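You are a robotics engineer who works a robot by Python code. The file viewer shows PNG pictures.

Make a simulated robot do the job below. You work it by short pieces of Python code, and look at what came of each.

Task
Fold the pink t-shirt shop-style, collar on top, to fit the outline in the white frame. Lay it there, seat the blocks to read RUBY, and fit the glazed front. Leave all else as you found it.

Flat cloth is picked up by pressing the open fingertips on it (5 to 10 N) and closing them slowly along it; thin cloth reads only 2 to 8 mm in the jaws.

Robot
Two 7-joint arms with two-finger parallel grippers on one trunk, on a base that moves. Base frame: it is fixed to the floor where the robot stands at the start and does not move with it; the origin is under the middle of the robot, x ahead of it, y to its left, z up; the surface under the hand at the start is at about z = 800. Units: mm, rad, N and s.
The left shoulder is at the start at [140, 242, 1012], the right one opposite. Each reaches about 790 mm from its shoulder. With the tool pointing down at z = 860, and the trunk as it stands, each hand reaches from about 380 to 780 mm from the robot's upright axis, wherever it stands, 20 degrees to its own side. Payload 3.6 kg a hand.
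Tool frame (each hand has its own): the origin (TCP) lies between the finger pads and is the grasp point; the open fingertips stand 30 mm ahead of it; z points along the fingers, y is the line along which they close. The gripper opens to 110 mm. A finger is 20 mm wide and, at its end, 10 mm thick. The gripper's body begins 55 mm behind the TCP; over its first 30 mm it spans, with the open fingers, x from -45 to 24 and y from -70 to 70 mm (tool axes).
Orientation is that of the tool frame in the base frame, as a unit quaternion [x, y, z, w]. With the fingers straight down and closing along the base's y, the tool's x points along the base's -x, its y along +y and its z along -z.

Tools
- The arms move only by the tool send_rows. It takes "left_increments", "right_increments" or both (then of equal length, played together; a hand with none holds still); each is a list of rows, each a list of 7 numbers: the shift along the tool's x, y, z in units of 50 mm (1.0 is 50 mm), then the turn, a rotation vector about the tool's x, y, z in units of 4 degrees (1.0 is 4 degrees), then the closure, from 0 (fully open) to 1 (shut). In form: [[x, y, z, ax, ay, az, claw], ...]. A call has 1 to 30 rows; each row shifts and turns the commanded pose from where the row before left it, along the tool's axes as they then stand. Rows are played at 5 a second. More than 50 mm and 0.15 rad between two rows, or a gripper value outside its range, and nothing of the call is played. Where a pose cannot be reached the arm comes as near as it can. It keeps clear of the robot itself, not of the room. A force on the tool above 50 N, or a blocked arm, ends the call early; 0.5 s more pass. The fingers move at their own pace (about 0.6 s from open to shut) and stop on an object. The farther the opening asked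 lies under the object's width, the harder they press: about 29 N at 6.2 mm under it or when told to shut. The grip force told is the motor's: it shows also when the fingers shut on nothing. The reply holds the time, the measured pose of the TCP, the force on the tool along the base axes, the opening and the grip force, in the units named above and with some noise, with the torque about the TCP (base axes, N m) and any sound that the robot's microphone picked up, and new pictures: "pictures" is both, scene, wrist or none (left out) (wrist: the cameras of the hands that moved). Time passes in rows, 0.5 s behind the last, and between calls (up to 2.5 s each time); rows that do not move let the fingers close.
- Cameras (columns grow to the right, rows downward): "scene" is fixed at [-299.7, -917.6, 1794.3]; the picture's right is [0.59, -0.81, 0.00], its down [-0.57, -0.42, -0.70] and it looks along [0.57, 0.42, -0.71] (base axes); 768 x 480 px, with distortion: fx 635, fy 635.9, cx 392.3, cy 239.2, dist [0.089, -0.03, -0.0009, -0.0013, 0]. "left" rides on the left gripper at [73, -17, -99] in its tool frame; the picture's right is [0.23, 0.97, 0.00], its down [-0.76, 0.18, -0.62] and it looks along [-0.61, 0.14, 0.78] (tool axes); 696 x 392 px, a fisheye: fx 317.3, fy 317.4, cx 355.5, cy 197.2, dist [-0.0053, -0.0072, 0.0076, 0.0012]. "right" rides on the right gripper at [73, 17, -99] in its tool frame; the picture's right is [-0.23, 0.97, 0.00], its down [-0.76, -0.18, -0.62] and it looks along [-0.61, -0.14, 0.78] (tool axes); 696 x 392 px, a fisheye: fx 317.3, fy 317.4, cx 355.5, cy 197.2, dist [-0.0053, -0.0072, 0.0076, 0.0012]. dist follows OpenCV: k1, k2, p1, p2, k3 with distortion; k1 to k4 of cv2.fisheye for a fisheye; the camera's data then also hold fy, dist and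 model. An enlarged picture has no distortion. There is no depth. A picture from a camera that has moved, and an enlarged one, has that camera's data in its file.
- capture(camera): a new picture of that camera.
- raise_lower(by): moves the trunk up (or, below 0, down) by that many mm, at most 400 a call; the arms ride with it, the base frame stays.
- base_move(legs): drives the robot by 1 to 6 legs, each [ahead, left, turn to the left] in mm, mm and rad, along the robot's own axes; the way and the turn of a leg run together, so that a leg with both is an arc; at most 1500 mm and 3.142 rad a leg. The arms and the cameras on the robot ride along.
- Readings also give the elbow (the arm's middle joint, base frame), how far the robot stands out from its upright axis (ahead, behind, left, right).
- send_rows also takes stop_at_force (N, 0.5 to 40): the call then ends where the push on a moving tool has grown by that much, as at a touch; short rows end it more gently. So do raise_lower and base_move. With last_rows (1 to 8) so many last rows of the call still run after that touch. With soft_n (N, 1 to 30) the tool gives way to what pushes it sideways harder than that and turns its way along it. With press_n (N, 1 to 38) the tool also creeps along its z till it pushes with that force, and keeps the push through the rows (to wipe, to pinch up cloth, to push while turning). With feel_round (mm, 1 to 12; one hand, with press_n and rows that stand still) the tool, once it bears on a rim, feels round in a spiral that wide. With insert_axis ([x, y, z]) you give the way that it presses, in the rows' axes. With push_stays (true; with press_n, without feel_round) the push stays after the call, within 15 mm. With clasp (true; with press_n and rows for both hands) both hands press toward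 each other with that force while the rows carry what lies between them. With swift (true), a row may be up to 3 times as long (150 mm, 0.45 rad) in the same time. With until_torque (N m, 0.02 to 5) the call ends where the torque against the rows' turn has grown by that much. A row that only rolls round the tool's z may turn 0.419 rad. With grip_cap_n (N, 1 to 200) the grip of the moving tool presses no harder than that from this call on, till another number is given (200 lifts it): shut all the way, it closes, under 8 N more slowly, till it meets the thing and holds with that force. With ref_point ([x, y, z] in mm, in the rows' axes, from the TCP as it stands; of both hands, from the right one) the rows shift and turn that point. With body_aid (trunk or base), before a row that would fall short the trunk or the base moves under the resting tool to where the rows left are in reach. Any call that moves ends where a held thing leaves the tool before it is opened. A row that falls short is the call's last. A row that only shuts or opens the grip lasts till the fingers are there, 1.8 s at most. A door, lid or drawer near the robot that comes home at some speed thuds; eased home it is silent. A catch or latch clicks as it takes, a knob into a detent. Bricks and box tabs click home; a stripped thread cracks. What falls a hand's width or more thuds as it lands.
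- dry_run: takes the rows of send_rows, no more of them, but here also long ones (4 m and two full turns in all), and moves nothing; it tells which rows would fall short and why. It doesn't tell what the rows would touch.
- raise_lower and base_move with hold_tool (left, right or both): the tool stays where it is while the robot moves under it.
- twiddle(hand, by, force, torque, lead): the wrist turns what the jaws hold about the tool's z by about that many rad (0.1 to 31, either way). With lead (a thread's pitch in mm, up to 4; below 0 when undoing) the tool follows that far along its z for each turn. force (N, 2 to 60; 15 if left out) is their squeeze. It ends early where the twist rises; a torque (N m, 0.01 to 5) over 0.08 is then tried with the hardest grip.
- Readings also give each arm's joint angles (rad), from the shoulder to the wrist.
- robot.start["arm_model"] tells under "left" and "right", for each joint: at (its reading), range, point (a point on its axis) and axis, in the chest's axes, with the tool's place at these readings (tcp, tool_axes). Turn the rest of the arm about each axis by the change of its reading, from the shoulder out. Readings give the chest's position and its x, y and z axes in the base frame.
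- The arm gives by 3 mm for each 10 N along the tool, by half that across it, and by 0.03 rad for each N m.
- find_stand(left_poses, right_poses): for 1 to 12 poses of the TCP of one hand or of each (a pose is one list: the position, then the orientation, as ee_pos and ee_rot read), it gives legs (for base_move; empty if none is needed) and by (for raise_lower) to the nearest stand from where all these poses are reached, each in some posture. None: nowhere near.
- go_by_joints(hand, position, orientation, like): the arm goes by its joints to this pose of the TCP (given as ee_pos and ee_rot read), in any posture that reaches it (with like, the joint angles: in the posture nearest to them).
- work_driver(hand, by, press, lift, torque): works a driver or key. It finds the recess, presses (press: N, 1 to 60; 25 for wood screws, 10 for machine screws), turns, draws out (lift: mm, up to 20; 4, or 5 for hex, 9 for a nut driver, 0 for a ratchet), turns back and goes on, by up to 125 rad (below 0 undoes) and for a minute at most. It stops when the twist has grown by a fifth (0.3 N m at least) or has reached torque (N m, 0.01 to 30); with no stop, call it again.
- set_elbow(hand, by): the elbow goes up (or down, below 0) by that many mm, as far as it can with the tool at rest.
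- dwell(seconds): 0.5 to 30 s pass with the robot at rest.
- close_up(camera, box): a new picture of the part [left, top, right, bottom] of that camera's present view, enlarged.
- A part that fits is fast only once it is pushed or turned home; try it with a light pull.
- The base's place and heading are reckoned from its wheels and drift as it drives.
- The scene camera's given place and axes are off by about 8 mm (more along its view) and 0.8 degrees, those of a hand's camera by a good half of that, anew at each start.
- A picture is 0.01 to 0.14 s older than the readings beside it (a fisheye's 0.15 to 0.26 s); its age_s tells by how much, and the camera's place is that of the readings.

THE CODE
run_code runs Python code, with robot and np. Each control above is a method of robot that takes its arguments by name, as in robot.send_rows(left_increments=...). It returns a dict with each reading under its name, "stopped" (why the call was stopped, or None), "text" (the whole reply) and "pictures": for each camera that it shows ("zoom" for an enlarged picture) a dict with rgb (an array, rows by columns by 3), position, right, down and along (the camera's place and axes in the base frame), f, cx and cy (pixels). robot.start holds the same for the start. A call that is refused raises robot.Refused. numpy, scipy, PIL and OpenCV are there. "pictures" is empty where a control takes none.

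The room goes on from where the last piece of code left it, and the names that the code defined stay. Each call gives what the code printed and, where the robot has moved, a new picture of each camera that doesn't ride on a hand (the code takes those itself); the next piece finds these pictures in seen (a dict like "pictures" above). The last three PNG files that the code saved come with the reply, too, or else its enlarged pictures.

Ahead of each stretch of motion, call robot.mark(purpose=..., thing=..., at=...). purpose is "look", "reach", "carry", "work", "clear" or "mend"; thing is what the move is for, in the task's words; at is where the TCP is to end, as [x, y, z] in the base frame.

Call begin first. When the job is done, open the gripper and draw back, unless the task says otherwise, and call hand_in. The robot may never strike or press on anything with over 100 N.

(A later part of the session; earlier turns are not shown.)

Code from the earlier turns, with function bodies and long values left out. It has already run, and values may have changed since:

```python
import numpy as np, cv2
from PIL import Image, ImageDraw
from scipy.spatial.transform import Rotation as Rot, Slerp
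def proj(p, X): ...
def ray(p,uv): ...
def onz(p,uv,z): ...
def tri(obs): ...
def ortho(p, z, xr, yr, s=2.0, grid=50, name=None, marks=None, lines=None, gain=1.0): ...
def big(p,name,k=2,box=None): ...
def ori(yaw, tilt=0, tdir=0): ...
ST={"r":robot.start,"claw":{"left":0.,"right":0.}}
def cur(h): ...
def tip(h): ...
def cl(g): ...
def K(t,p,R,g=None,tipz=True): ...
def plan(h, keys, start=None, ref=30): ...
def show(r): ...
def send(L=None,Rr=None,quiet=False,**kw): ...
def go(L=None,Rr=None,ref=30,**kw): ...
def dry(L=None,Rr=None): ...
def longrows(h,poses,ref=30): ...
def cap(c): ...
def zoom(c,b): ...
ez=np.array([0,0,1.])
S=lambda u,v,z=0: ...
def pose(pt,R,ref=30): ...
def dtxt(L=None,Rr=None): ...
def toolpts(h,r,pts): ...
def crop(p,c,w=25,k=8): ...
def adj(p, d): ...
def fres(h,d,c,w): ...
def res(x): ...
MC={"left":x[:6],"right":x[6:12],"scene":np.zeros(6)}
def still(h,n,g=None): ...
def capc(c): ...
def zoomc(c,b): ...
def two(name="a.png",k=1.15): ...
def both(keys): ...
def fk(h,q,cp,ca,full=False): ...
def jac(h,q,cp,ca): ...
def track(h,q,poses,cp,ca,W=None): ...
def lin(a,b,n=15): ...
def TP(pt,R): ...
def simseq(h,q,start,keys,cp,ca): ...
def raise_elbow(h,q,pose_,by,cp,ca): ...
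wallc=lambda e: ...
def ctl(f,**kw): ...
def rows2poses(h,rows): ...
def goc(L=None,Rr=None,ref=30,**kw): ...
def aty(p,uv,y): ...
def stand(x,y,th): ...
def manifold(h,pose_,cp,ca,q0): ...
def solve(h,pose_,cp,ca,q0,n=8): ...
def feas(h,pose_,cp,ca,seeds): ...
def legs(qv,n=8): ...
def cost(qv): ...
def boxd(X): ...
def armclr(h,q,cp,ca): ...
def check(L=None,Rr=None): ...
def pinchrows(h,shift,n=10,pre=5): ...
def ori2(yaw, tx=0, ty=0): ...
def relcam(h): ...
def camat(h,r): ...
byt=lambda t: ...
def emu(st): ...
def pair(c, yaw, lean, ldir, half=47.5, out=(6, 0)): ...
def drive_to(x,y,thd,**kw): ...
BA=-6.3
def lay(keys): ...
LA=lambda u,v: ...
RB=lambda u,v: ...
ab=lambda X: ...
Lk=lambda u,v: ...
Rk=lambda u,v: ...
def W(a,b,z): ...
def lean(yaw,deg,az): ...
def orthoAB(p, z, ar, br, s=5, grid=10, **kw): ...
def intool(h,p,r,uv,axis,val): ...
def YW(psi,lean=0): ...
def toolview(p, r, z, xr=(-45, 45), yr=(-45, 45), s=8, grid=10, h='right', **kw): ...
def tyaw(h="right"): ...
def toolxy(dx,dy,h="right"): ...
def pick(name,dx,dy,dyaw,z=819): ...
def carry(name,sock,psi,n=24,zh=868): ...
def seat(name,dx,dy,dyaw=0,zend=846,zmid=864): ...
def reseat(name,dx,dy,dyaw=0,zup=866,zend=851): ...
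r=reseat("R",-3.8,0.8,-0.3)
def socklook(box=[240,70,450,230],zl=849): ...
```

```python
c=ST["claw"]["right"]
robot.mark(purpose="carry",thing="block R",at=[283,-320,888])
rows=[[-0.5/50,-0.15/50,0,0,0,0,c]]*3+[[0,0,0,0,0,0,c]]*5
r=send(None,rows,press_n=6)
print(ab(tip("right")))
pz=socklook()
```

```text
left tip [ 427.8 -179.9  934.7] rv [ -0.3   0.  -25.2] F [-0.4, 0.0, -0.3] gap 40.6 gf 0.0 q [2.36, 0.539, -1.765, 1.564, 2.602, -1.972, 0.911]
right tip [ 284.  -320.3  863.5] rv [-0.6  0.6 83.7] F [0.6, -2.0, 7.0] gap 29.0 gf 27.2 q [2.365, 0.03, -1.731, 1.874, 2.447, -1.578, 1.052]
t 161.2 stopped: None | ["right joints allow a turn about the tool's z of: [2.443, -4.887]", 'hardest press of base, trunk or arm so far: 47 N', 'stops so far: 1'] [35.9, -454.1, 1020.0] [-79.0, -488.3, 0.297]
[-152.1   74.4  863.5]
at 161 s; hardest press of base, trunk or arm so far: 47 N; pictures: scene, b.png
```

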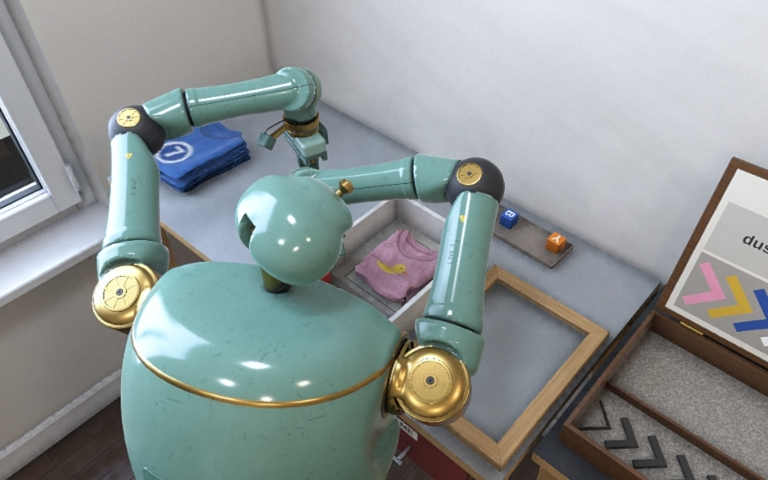

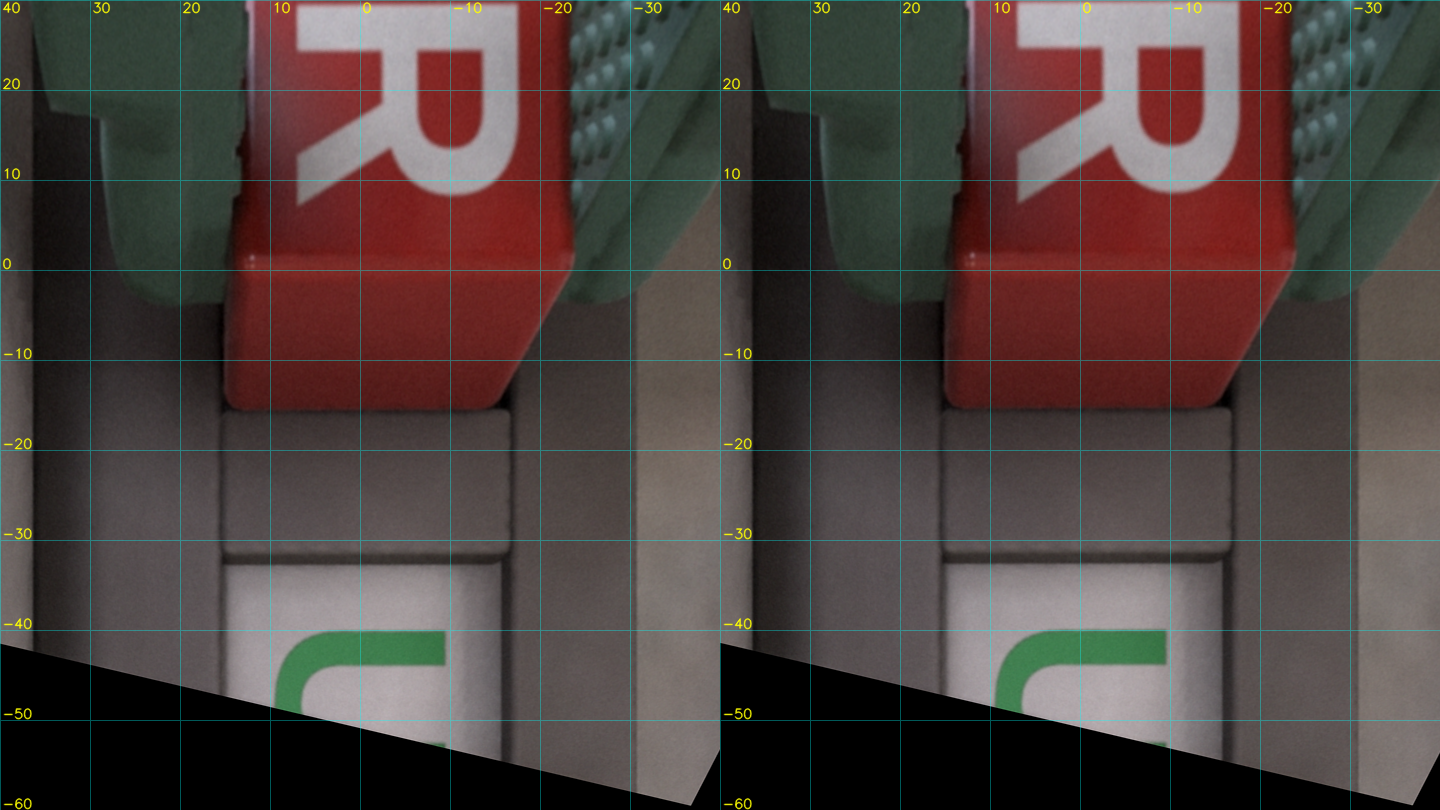

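```python
r=send(None,[[-0.5/50,-0.4/50,0,0,0,0,c]]*2+[[0,0,0,0,0,0,c]]*3,press_n=5)
if tip("right")[2]>861.5:
    r=send(None,[[0,0,0,0,0,0,c]]*2,press_n=9,feel_round=3)
print(ab(tip("right")))
pz=socklook()
```

```text
left tip [ 428.  -179.7  934.6] rv [ -0.3   0.  -25.2] F [0.0, -0.3, 0.3] gap 40.6 gf 0.1 q [2.36, 0.539, -1.765, 1.564, 2.602, -1.972, 0.911]
right tip [ 284.6 -318.9  861.1] rv [-0.5  0.4 83.7] F [-0.2, 0.2, -0.5] gap 29.0 gf 26.7 q [2.361, 0.028, -1.735, 1.876, 2.435, -1.571, 1.052]
t 162.6 stopped: None | ["right joints allow a turn about the tool's z of: [2.443, -4.887]", 'hardest press of base, trunk or arm so far: 47 N', 'stops so far: 1'] [36.2, -453.8, 1019.9] [-78.9, -488.2, 0.297]
[-151.6   75.9  861.1]
at 163 s; hardest press of base, trunk or arm so far: 47 N; pictures: scene, b.png
```

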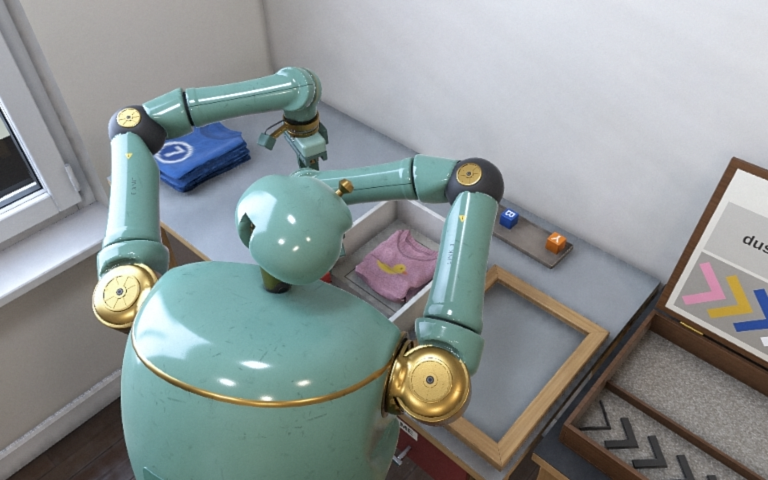

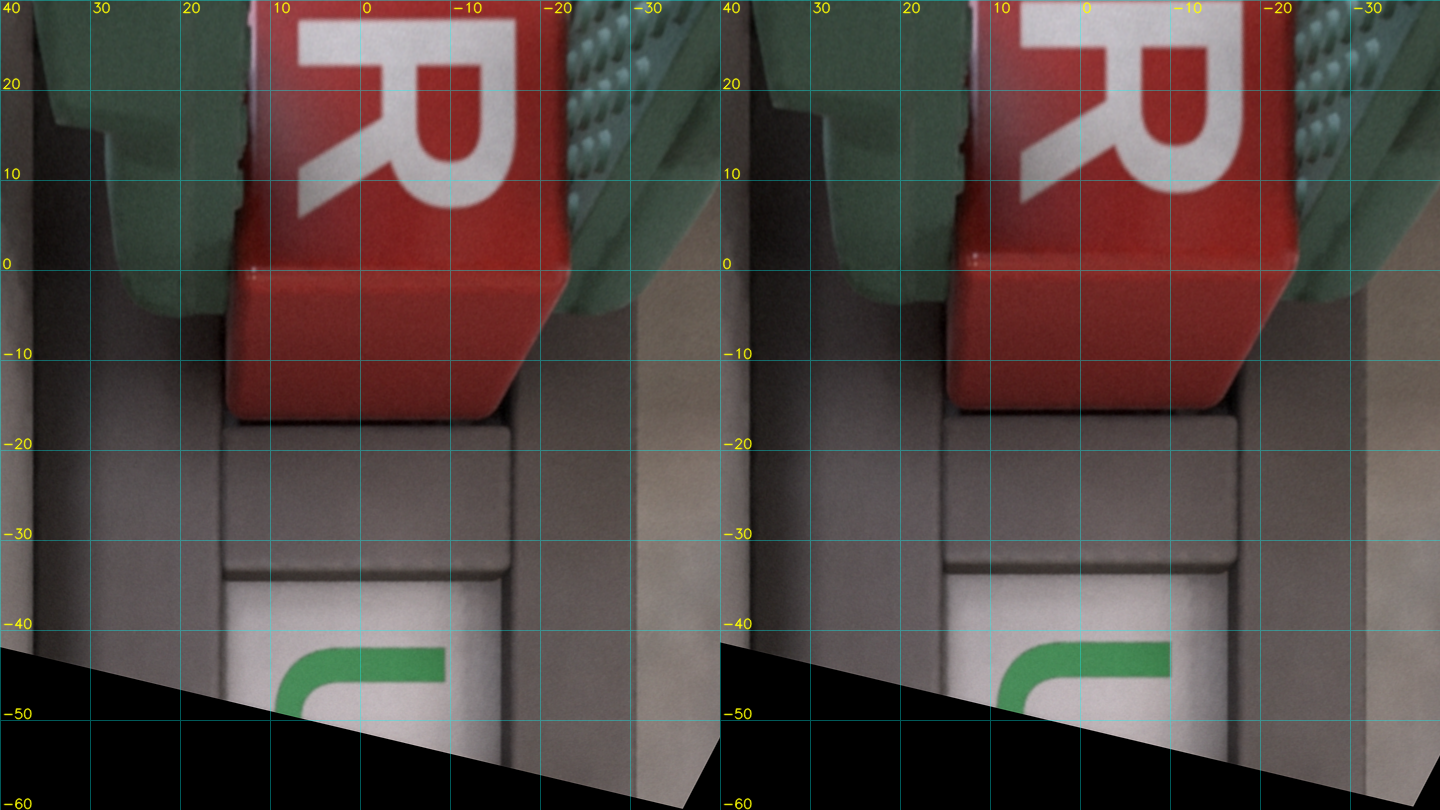

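```python
import inspect
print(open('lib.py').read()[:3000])
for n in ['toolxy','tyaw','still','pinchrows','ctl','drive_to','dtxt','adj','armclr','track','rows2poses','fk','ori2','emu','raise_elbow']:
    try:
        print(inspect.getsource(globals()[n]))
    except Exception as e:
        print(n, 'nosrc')
print(MC); show(ST["r"]); print(ST["r"]["text"])
pz=socklook(); p=capc("right"); big(p,"a.png",1.6); big(cap("scene"),"c.png",1.6)
```

```text
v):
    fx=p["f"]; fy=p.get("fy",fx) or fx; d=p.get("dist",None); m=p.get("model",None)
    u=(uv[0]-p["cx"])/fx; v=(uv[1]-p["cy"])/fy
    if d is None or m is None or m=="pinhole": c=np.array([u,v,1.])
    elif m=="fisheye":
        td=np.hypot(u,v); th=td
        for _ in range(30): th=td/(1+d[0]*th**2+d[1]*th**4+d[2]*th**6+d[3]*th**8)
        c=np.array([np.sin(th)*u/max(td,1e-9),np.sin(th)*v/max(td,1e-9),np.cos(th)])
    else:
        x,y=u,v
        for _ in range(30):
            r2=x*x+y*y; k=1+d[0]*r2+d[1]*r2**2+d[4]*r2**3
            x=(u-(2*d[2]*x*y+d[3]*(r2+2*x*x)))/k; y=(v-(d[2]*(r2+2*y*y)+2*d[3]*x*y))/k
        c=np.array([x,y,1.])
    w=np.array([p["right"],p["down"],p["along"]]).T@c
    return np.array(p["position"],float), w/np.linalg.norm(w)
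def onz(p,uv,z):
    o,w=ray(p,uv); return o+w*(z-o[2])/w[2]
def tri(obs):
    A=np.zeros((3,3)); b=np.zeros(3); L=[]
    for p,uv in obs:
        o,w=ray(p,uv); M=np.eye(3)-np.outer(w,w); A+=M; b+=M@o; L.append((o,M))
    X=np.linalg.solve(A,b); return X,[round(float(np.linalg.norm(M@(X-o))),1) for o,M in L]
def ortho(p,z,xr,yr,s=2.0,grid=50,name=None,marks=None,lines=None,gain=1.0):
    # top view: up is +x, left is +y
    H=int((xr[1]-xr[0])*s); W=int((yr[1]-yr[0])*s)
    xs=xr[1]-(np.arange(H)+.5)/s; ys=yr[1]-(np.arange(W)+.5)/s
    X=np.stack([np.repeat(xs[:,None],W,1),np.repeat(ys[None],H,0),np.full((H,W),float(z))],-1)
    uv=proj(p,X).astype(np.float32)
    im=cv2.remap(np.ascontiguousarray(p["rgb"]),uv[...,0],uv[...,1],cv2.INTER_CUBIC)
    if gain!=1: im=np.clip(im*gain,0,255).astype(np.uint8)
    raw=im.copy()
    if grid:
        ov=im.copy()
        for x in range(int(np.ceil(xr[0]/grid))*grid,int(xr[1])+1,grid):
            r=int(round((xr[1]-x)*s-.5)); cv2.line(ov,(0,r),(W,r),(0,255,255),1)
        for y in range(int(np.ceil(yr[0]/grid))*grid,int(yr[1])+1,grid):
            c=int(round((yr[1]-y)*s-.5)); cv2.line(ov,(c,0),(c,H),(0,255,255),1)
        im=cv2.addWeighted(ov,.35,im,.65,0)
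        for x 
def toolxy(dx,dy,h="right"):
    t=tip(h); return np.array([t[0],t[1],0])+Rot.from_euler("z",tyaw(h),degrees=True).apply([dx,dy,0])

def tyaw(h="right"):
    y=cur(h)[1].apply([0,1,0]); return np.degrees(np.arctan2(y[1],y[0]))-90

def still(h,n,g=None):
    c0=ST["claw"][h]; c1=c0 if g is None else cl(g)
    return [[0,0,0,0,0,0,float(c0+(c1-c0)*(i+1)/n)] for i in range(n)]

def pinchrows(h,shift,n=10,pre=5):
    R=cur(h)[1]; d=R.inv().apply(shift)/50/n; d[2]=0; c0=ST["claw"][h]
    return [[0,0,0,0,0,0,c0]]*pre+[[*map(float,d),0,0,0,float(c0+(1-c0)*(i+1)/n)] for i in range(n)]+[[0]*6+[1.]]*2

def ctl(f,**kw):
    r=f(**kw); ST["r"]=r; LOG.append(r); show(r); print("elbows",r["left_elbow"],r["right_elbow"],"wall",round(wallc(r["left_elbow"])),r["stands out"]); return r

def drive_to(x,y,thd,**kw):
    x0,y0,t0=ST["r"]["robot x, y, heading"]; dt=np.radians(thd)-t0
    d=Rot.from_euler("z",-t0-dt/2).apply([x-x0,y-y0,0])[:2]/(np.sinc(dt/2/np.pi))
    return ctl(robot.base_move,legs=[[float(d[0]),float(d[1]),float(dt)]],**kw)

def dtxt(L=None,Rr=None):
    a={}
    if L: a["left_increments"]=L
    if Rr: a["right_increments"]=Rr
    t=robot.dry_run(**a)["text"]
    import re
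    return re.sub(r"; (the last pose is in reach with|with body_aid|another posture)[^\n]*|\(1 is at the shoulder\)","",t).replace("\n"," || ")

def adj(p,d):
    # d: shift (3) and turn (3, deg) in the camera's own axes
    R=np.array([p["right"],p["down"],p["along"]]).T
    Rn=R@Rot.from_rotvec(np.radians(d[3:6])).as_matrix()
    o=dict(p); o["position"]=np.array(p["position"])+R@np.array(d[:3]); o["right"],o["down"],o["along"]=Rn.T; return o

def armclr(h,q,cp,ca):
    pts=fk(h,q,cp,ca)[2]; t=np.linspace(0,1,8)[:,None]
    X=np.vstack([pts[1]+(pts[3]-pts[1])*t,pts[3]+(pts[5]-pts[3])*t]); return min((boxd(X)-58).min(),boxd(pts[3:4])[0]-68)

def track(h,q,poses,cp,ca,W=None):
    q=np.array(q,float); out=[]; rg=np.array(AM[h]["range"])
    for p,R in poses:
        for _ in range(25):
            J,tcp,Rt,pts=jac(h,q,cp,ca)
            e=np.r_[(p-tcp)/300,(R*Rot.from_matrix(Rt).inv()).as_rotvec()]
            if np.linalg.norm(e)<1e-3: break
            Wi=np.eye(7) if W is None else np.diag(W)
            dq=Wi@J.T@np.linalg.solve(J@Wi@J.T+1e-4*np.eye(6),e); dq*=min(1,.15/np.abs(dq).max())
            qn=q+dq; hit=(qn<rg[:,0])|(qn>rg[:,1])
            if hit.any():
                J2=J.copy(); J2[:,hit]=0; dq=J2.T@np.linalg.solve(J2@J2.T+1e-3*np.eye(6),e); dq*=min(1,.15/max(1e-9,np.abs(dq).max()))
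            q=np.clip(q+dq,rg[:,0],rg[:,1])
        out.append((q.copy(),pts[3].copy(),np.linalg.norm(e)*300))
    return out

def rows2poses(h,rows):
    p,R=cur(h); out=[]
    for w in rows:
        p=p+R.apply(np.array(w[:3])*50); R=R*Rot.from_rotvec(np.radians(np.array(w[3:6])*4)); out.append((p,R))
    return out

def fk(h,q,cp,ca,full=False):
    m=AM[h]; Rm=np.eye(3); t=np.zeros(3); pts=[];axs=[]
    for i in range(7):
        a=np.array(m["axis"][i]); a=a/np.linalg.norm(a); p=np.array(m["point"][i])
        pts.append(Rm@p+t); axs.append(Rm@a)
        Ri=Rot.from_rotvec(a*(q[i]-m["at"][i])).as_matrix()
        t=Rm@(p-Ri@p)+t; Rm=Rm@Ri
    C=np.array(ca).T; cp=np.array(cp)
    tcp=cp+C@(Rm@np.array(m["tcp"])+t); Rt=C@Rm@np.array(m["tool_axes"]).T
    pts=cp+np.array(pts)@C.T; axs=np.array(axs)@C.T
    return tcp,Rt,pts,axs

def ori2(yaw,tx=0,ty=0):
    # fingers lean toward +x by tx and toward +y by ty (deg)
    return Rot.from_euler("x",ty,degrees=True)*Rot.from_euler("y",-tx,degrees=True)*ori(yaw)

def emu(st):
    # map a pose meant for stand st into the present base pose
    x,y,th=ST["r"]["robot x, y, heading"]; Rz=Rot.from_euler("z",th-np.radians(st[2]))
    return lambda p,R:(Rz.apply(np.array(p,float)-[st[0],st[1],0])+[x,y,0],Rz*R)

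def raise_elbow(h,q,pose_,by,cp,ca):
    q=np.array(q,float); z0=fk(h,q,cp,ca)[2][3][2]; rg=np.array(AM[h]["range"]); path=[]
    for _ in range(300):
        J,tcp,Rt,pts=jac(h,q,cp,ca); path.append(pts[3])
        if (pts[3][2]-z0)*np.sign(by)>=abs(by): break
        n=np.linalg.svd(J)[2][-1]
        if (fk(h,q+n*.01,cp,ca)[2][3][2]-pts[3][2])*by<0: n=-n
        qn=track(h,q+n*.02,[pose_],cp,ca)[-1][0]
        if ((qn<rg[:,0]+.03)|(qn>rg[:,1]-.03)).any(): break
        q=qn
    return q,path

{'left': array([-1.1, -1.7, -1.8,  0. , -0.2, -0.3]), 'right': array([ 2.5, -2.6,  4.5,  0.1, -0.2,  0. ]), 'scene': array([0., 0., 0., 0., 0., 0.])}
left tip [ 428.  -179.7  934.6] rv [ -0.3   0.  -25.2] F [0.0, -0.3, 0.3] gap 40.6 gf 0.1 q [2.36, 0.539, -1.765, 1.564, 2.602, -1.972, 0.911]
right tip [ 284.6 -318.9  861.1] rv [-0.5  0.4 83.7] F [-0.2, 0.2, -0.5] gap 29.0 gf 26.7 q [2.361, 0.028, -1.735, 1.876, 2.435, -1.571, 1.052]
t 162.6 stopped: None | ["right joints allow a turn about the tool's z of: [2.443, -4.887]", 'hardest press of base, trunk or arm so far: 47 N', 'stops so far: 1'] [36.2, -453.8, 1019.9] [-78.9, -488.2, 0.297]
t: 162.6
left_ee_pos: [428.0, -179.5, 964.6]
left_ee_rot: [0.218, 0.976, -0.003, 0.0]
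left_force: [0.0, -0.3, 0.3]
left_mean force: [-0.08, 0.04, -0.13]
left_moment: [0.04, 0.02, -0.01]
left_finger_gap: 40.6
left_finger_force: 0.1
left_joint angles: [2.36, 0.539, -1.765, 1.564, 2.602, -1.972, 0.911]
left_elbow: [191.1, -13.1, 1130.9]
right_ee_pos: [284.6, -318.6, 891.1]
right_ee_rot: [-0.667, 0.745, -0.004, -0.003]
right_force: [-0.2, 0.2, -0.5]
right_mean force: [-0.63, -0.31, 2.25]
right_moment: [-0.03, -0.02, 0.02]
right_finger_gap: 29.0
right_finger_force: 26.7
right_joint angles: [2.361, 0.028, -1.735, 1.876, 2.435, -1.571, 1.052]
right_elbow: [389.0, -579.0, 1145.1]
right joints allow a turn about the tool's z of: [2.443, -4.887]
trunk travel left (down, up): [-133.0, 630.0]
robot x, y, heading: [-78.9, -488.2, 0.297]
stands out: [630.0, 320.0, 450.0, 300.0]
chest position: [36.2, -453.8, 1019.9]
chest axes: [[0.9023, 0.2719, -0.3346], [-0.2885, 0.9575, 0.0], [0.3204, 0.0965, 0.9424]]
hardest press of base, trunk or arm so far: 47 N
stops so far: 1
at 163 s; hardest press of base, trunk or arm so far: 47 N; pictures: b.png, a.png, c.png
```

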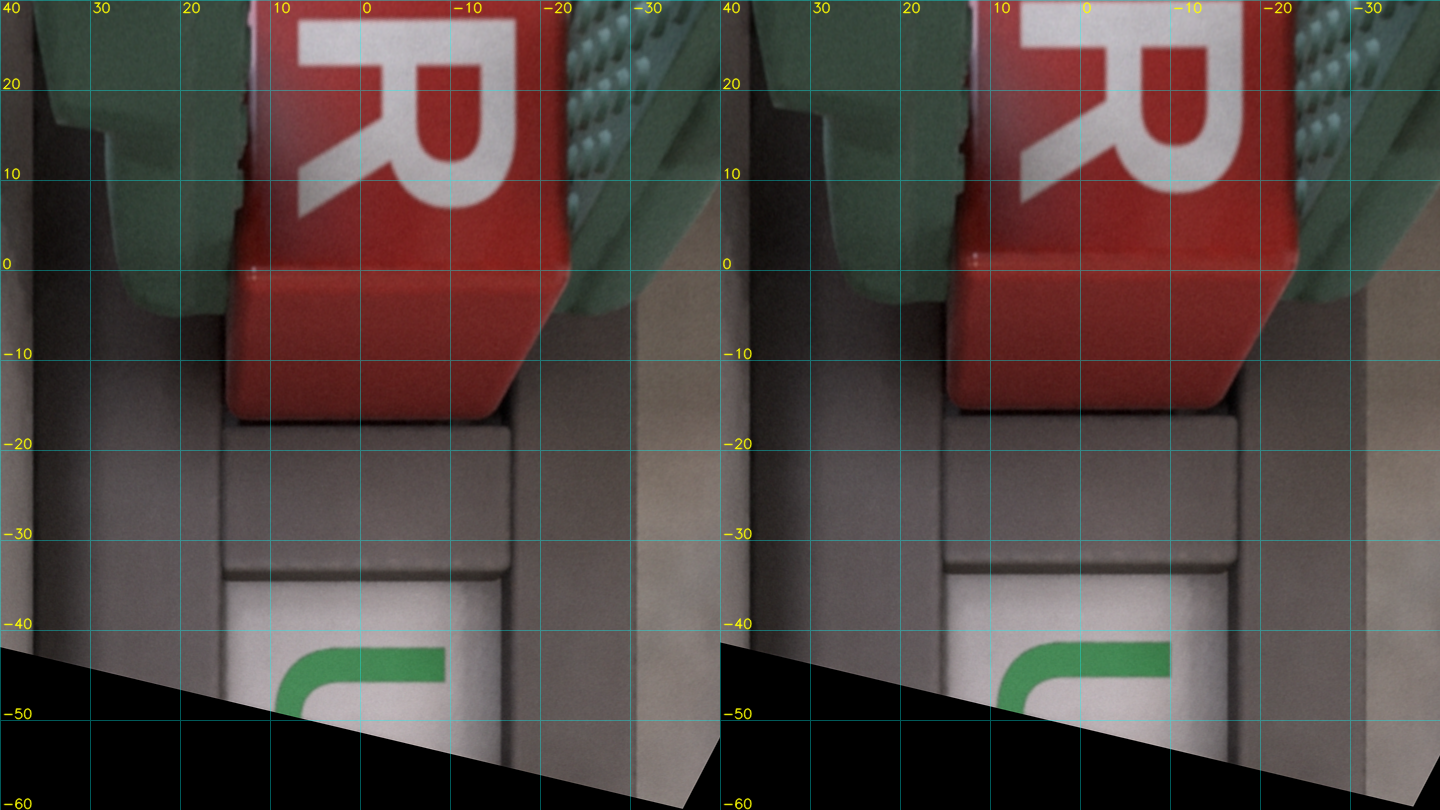

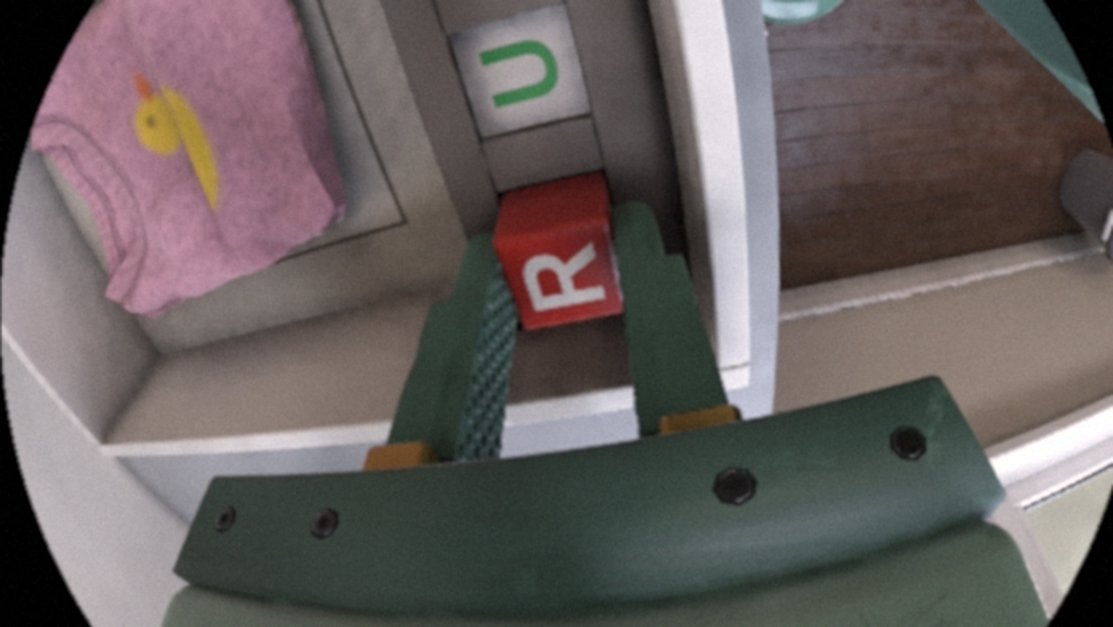

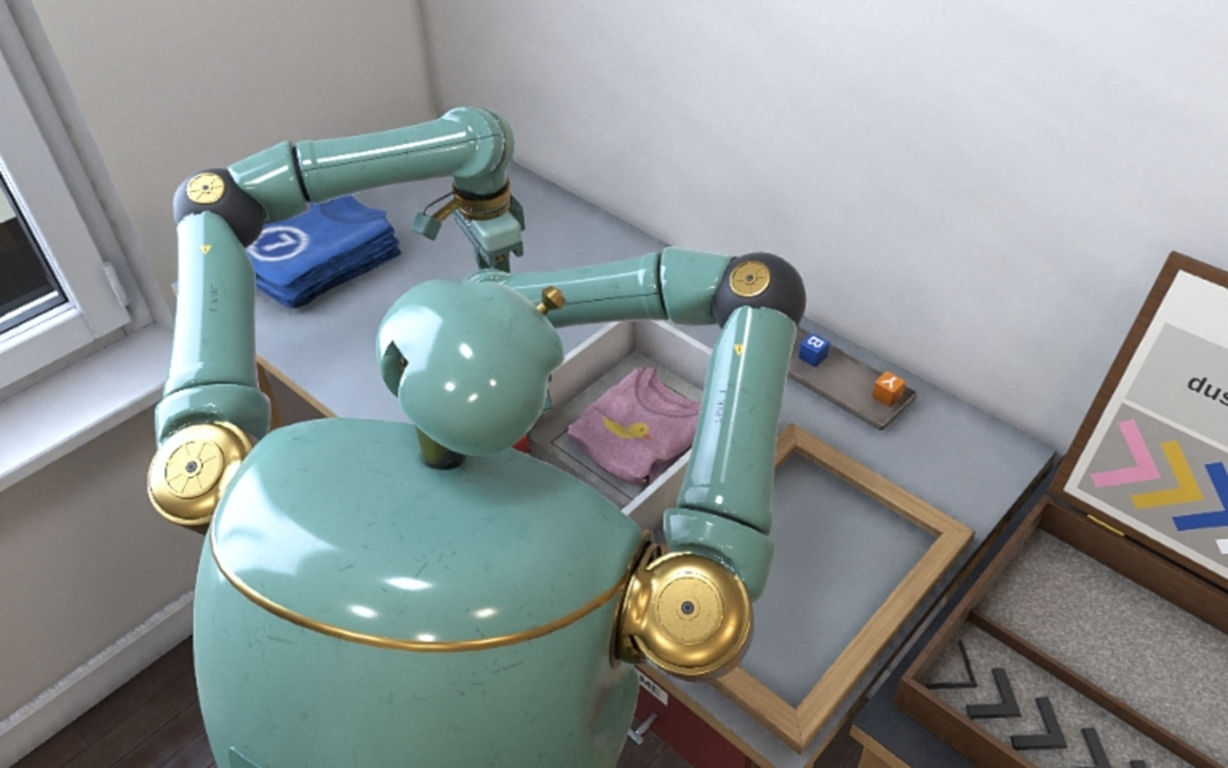

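```python
t=tip("right")
robot.mark(purpose="work",thing="block R",at=[float(t[0]),float(t[1]),886.])
c=ST["claw"]["right"]
r=send(None,[[0,0,1.5/50,0,0,0,c]]*7,stop_at_force=6)
print(ab(tip("right")), r["text"][-300:])
pz=socklook()
```

```text
left tip [ 428.  -179.7  934.5] rv [ -0.3   0.  -25.2] F [-0.2, 0.1, 0.2] gap 40.6 gf 0.1 q [2.36, 0.539, -1.765, 1.564, 2.602, -1.972, 0.911]
right tip [ 285.  -319.1  858. ] rv [-0.4  0.3 83.7] F [0.0, 0.6, 1.3] gap 29.0 gf 26.9 q [2.354, 0.03, -1.738, 1.88, 2.423, -1.564, 1.054]
t 164.2 stopped: stopped in row 5 (right hand): the force on the tool changed by as much as was asked; the commanded pose now lies on the row's line, as far along as the tool got | ["right joints allow a turn about the tool's z of: [2.443, -4.887]", 'hardest press of base, trunk or arm so far: 47 N', 'stops so far: 1', "stopped in row 5 (right hand): the force on the tool changed by as much as was asked; the commanded pose now lies on the row's line, as far along as the tool got"] [36.1, -453.8, 1019.9] [-79.0, -488.2, 0.297]
[-151.2   75.8  858. ] , 0.2719, -0.3345], [-0.2885, 0.9575, -0.0001], [0.3203, 0.0966, 0.9424]]
hardest press of base, trunk or arm so far: 47 N
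stops so far: 1
stopped in row 5 (right hand): the force on the tool changed by as much as was asked; the commanded pose now lies on the row's line, as far along as the tool got
at 164 s; hardest press of base, trunk or arm so far: 47 N; pictures: scene, b.png
```

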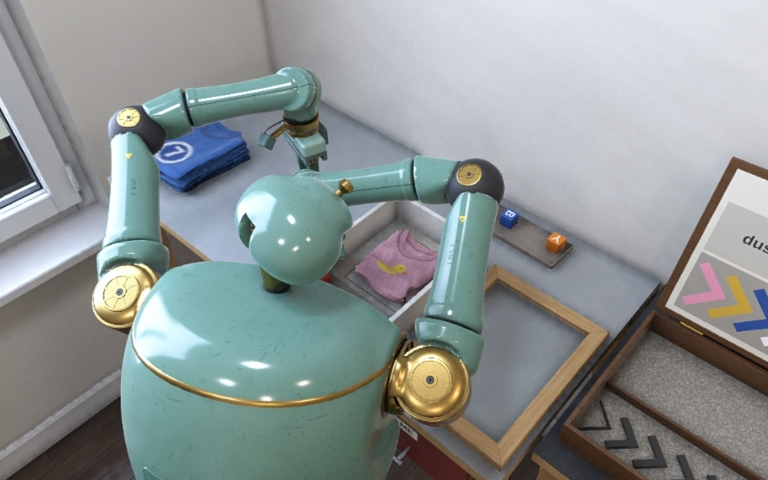

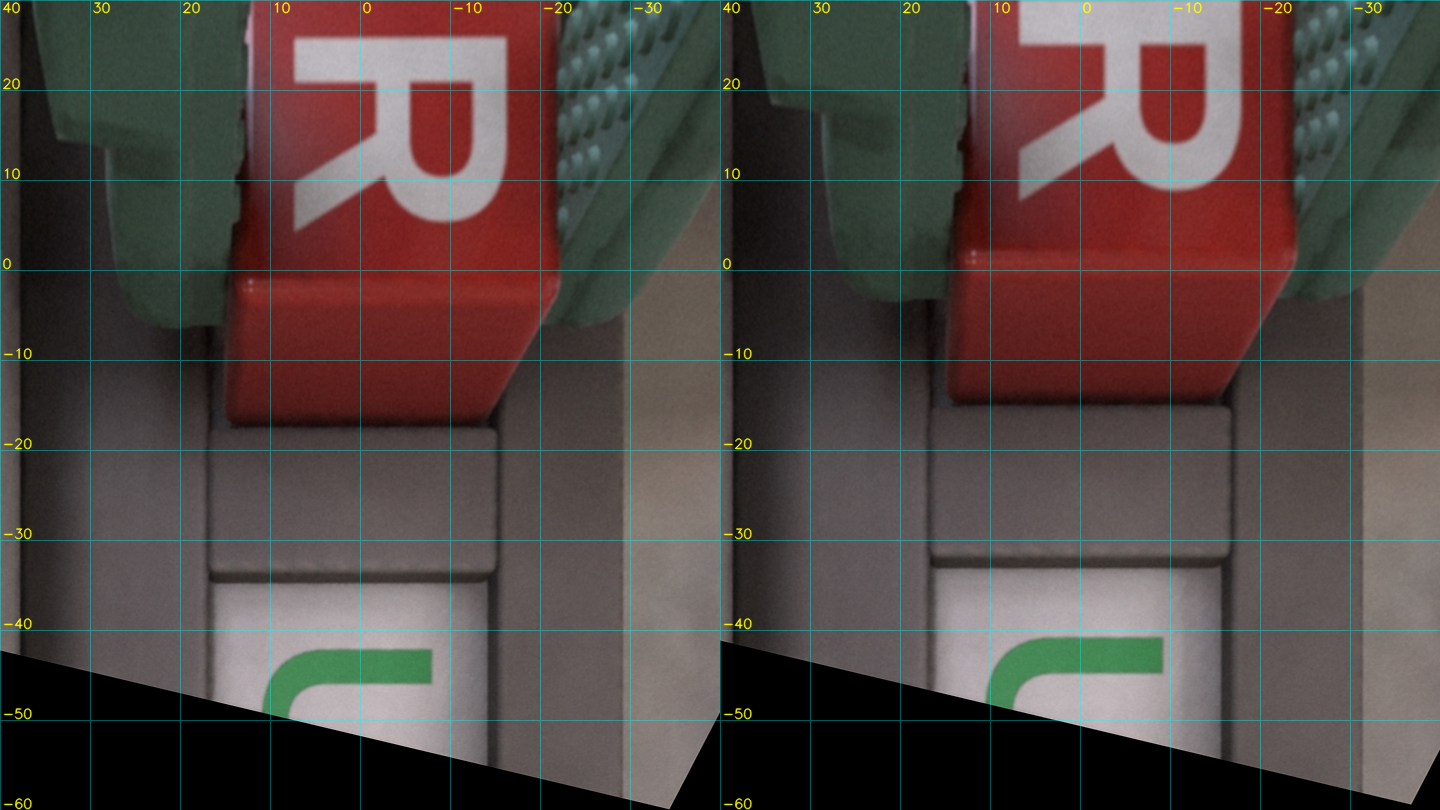

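```python
t=tip("right"); R=cur("right")[1]
robot.mark(purpose="clear",thing="block R",at=[float(t[0]),float(t[1]),935.])
r=goc(None,[(2,t,R,37),(3,t,R,37),(7,[t[0],t[1],905],R,37)])
pR=capc("right"); big(pR,"c.png",1.5)
def hover(name,pos,psi,n=24,z=866):
    t=tip("right"); a0=ab(t); y0=tyaw(); y1=BA+psi; y1=y0+((y1-y0+180)%360-180)
    if y1-y0>150: y1-=360
    f=lambda u:ori(y0+(y1-y0)*u)
    robot.mark(purpose="reach",thing="block "+name,at=[float(x) for x in W(*pos,849)])
    return goc(None,[(int(n*.25),W(a0[0]+50,a0[1]+(pos[1]-a0[1])*.12,920),f(.2),44),(int(n*.72),W(185,pos[1]+(a0[1]-pos[1])*.15,920),f(.85),46),(n,W(*pos,z),f(1),46)])
def blocklook(box=[260,60,440,220]):
    r=ST["r"]; pz=zoomc("right",box); Image.fromarray(toolview(pz,r,835,(-45,45),(-45,45),9)).save("b.png"); big(capc("right"),"a.png",1.5); return pz
if r and not r["stopped"]:
    r=hover("U",(258,-32),-28,n=22)
    pz=blocklook()
```

```text
every row is in reach
  right wall 928 box 137 elbow zmin 1143 end [ 379.1 -587.6 1169.1] q [2.44, 0.05, -1.68, 1.83, 2.57, -1.65, 1.03] err 0
left tip [ 428.1 -179.6  934.3] rv [ -0.3   0.  -25.2] F [-0.1, -0.1, 0.1] gap 40.6 gf 0.0 q [2.36, 0.539, -1.765, 1.564, 2.602, -1.972, 0.911]
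right tip [ 285.6 -319.   905.2] rv [-0.4  0.3 83.7] F [0.0, 0.5, -0.2] gap 36.8 gf 0.0 q [2.443, 0.047, -1.682, 1.833, 2.569, -1.646, 1.031]
t 166.0 stopped: None | ["right joints allow a turn about the tool's z of: [2.443, -4.887]", 'hardest press of base, trunk or arm so far: 47 N', 'stops so far: 1'] [36.3, -453.7, 1019.9] [-79.0, -488.3, 0.297]
Traceback (most recent call last):
  File "code75", line 14, in <module>
    r=hover("U",(258,-32),-28,n=22)
  File "code75", line 10, in hover
    return goc(None,[(int(n*.25),W(a0[0]+50,a0[1]+(pos[1]-a0[1])*.12,920),f(.2),44),(int(n*.72),W(185,pos[1]+(a0[1]-pos[1])*.15,920),f(.85),46),(n,W(*pos,z),f(1),46)])
  File "code25", line 17, in goc
    a=plan("left",L,ref=ref)[0] if L else None; b=plan("right",Rr,ref=ref)[0] if Rr else None
                                                  ~~~~^^^^^^^^^^^^^^^^^^^^
AssertionError: ('right', 8, np.float64(34.82297339138432), np.float64(0.15777172989152685))
at 166 s; hardest press of base, trunk or arm so far: 47 N; pictures: scene, c.png
```

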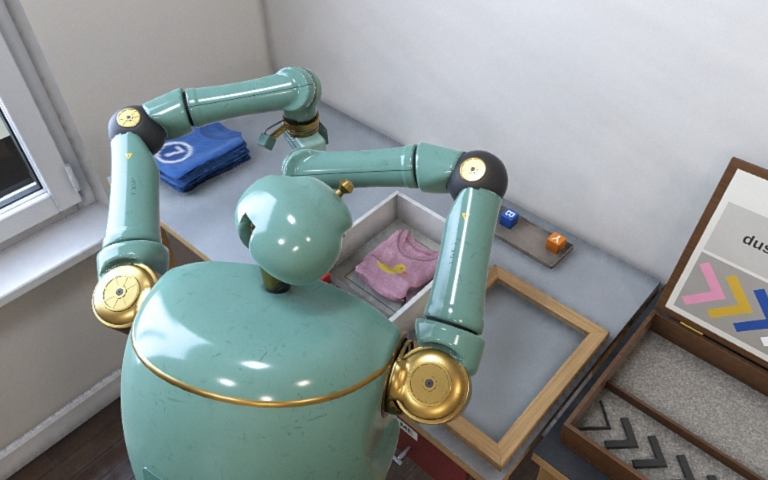

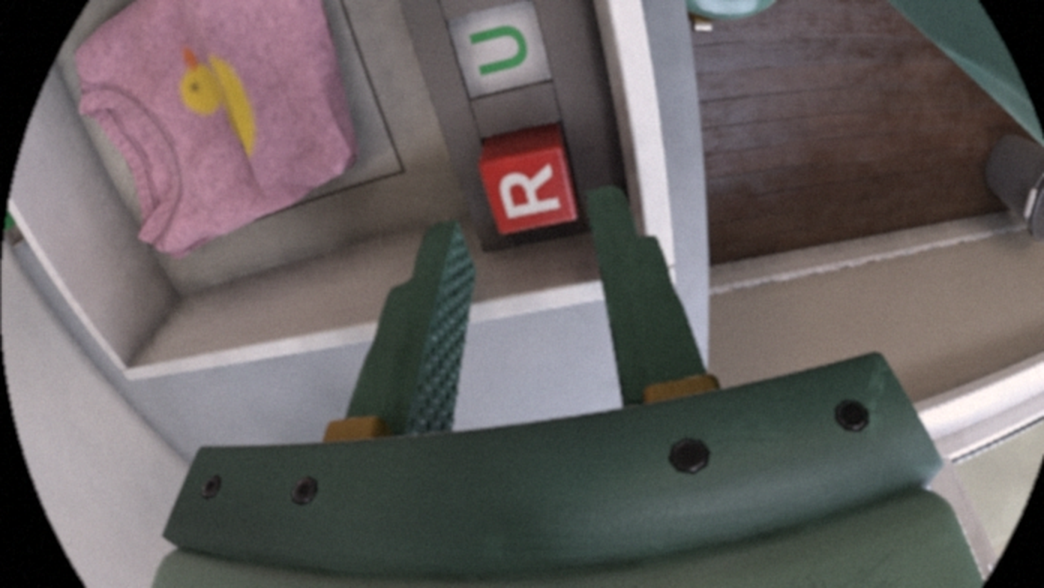

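```python
def hover(name,pos,psi,n=24,z=866):
    t=tip("right"); a0=ab(t); y0=tyaw(); y1=BA+psi; y1=y0+((y1-y0+180)%360-180)
    if y1-y0>150: y1-=360
    f=lambda u:ori(y0+(y1-y0)*u)
    robot.mark(purpose="reach",thing="block "+name,at=[float(x) for x in W(*pos,849)])
    return goc(None,[(round(n*.25),W(a0[0]+60,a0[1]+(pos[1]-a0[1])*.14,920),f(.22),44),(round(n*.74),W(190,pos[1]+(a0[1]-pos[1])*.15,918),f(.8),46),(n,W(*pos,z),f(1),46)])
def blocklook(box=[260,60,440,220]):
    r=ST["r"]; pz=zoomc("right",box); Image.fromarray(toolview(pz,r,835,(-45,45),(-45,45),9)).save("b.png"); big(capc("right"),"a.png",1.5); return pz
r=hover("U",(258,-32),-28,n=23)
pz=blocklook()
```

```text
every row is in reach
  right wall 940 box 132 elbow zmin 1073 end [ 419.8 -597.2 1072.7] q [2.16, 0.09, -2.24, 0.42, 2.86, -1.89, 1.73] err 0
left tip [ 428.1 -179.8  934.5] rv [ -0.3   0.  -25.2] F [-0.2, -0.1, 0.1] gap 40.6 gf 0.0 q [2.358, 0.539, -1.765, 1.564, 2.601, -1.97, 0.909]
right tip [ 679.3 -471.9  864.6] rv [  0.    0.2 -34.3] F [0.0, 0.2, -0.5] gap 45.8 gf 0.0 q [2.082, 0.143, -1.815, 0.449, 2.506, -2.0, 1.843]
t 171.1 stopped: None | ["right joints allow a turn about the tool's z of: [1.222, -4.887]", 'hardest press of base, trunk or arm so far: 47 N', 'stops so far: 1'] [36.1, -454.0, 1020.3] [-79.0, -488.3, 0.297]
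at 171 s; hardest press of base, trunk or arm so far: 47 N; pictures: scene, b.png, a.png
```

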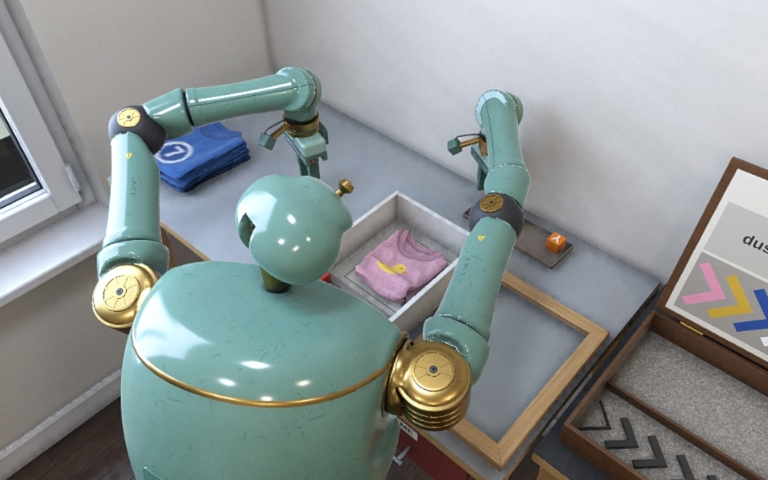

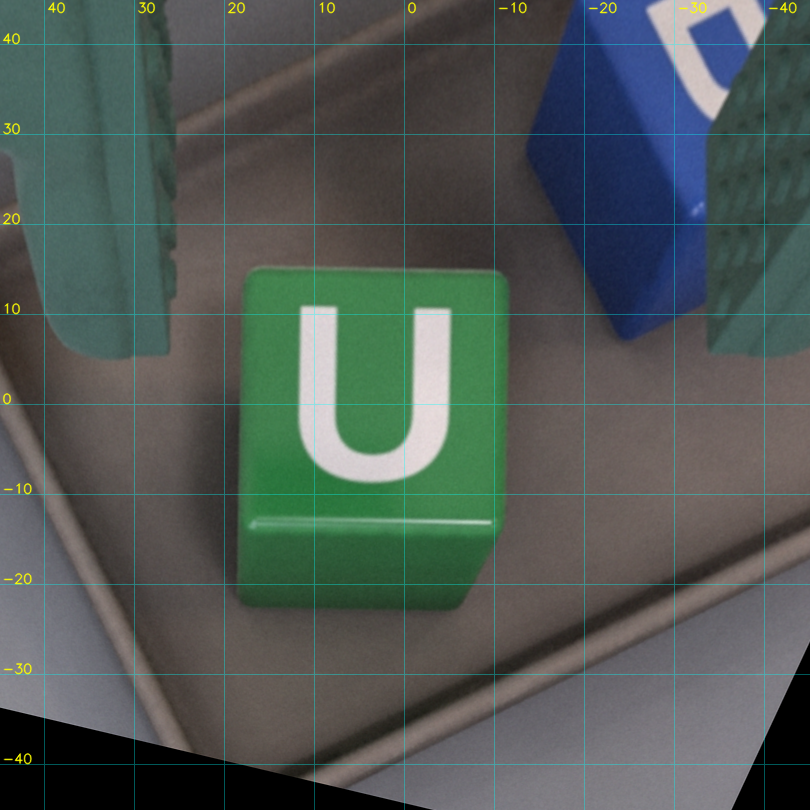

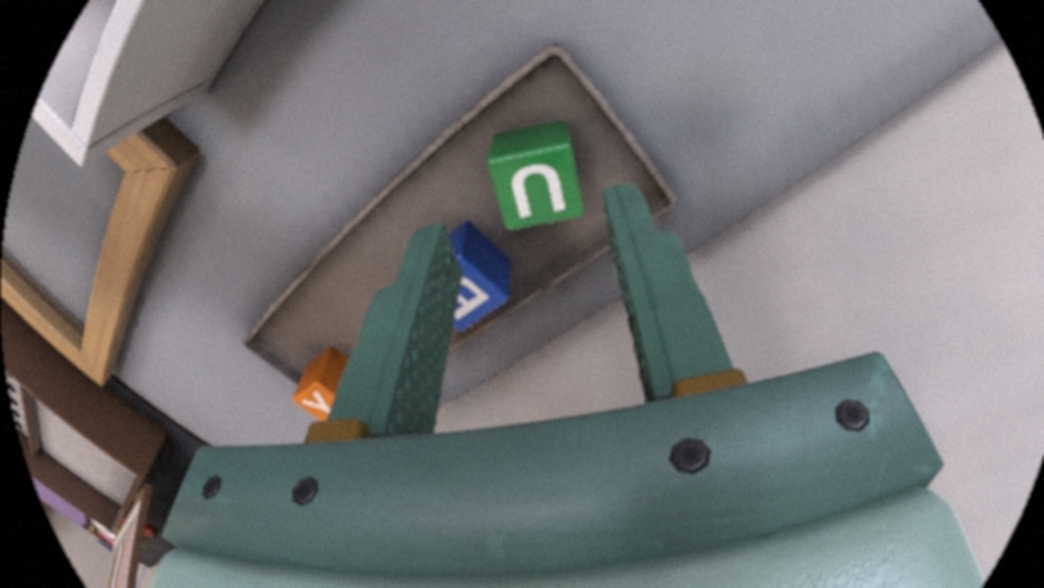

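```python
r=pick("U",0.4,3.4,-0.9)
if r:
    print("picked at",ab(tip("right")))
    r=carry("U",(-151.5,27.7),0,n=20,zh=871)
    if r: 
        print(ab(tip("right"))); pz=socklook(); big(capc("right"),"a.png",1.5)
```

```text
every row is in reach
  right wall 946 box 97 elbow zmin 1038 end [ 426.8 -606.5 1037.6] q [2.01, 0.15, -1.84, 0.46, 2.44, -1.88, 1.81] err 0
left tip [ 428.2 -179.7  934.3] rv [ -0.3   0.  -25.2] F [0.0, 0.0, 0.0] gap 40.6 gf 0.1 q [2.358, 0.539, -1.765, 1.564, 2.601, -1.97, 0.909]
right tip [ 682.1 -469.4  819. ] rv [  0.   -0.1 -35.3] F [-0.1, 0.4, -0.2] gap 29.0 gf 27.2 q [2.011, 0.155, -1.817, 0.482, 2.421, -1.883, 1.822]
t 174.0 stopped: None | ["right joints allow a turn about the tool's z of: [1.222, -4.887]", 'hardest press of base, trunk or arm so far: 47 N', 'stops so far: 1'] [36.3, -453.9, 1020.2] [-79.0, -488.2, 0.297]
picked at [259.9 -30.1 819. ]
every row is in reach
  right wall 953 box 101 elbow zmin 1040 end [ 398.9 -623.3 1151.9] q [2.38, 0.17, -1.71, 2.06, 2.43, -1.57, 2.68] err 0
left tip [ 428.1 -179.6  934.4] rv [ -0.3   0.  -25.2] F [-0.1, -0.6, 0.1] gap 40.6 gf 0.0 q [2.363, 0.539, -1.765, 1.566, 2.606, -1.974, 0.913]
right tip [ 278.3 -366.2  870.3] rv [ 0.   0.2 -6.2] F [0.2, 0.2, -0.5] gap 29.0 gf 27.5 q [2.358, 0.175, -1.677, 2.066, 2.431, -1.609, 2.705]
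t 178.5 stopped: None | ["right joints allow a turn about the tool's z of: [1.047, -6.283]", 'hardest press of base, trunk or arm so far: 47 N', 'stops so far: 1'] [36.8, -453.8, 1018.7] [-79.0, -488.2, 0.297]
[-152.7   28.2  870.3]
at 178 s; hardest press of base, trunk or arm so far: 47 N; pictures: scene, b.png, a.png
```

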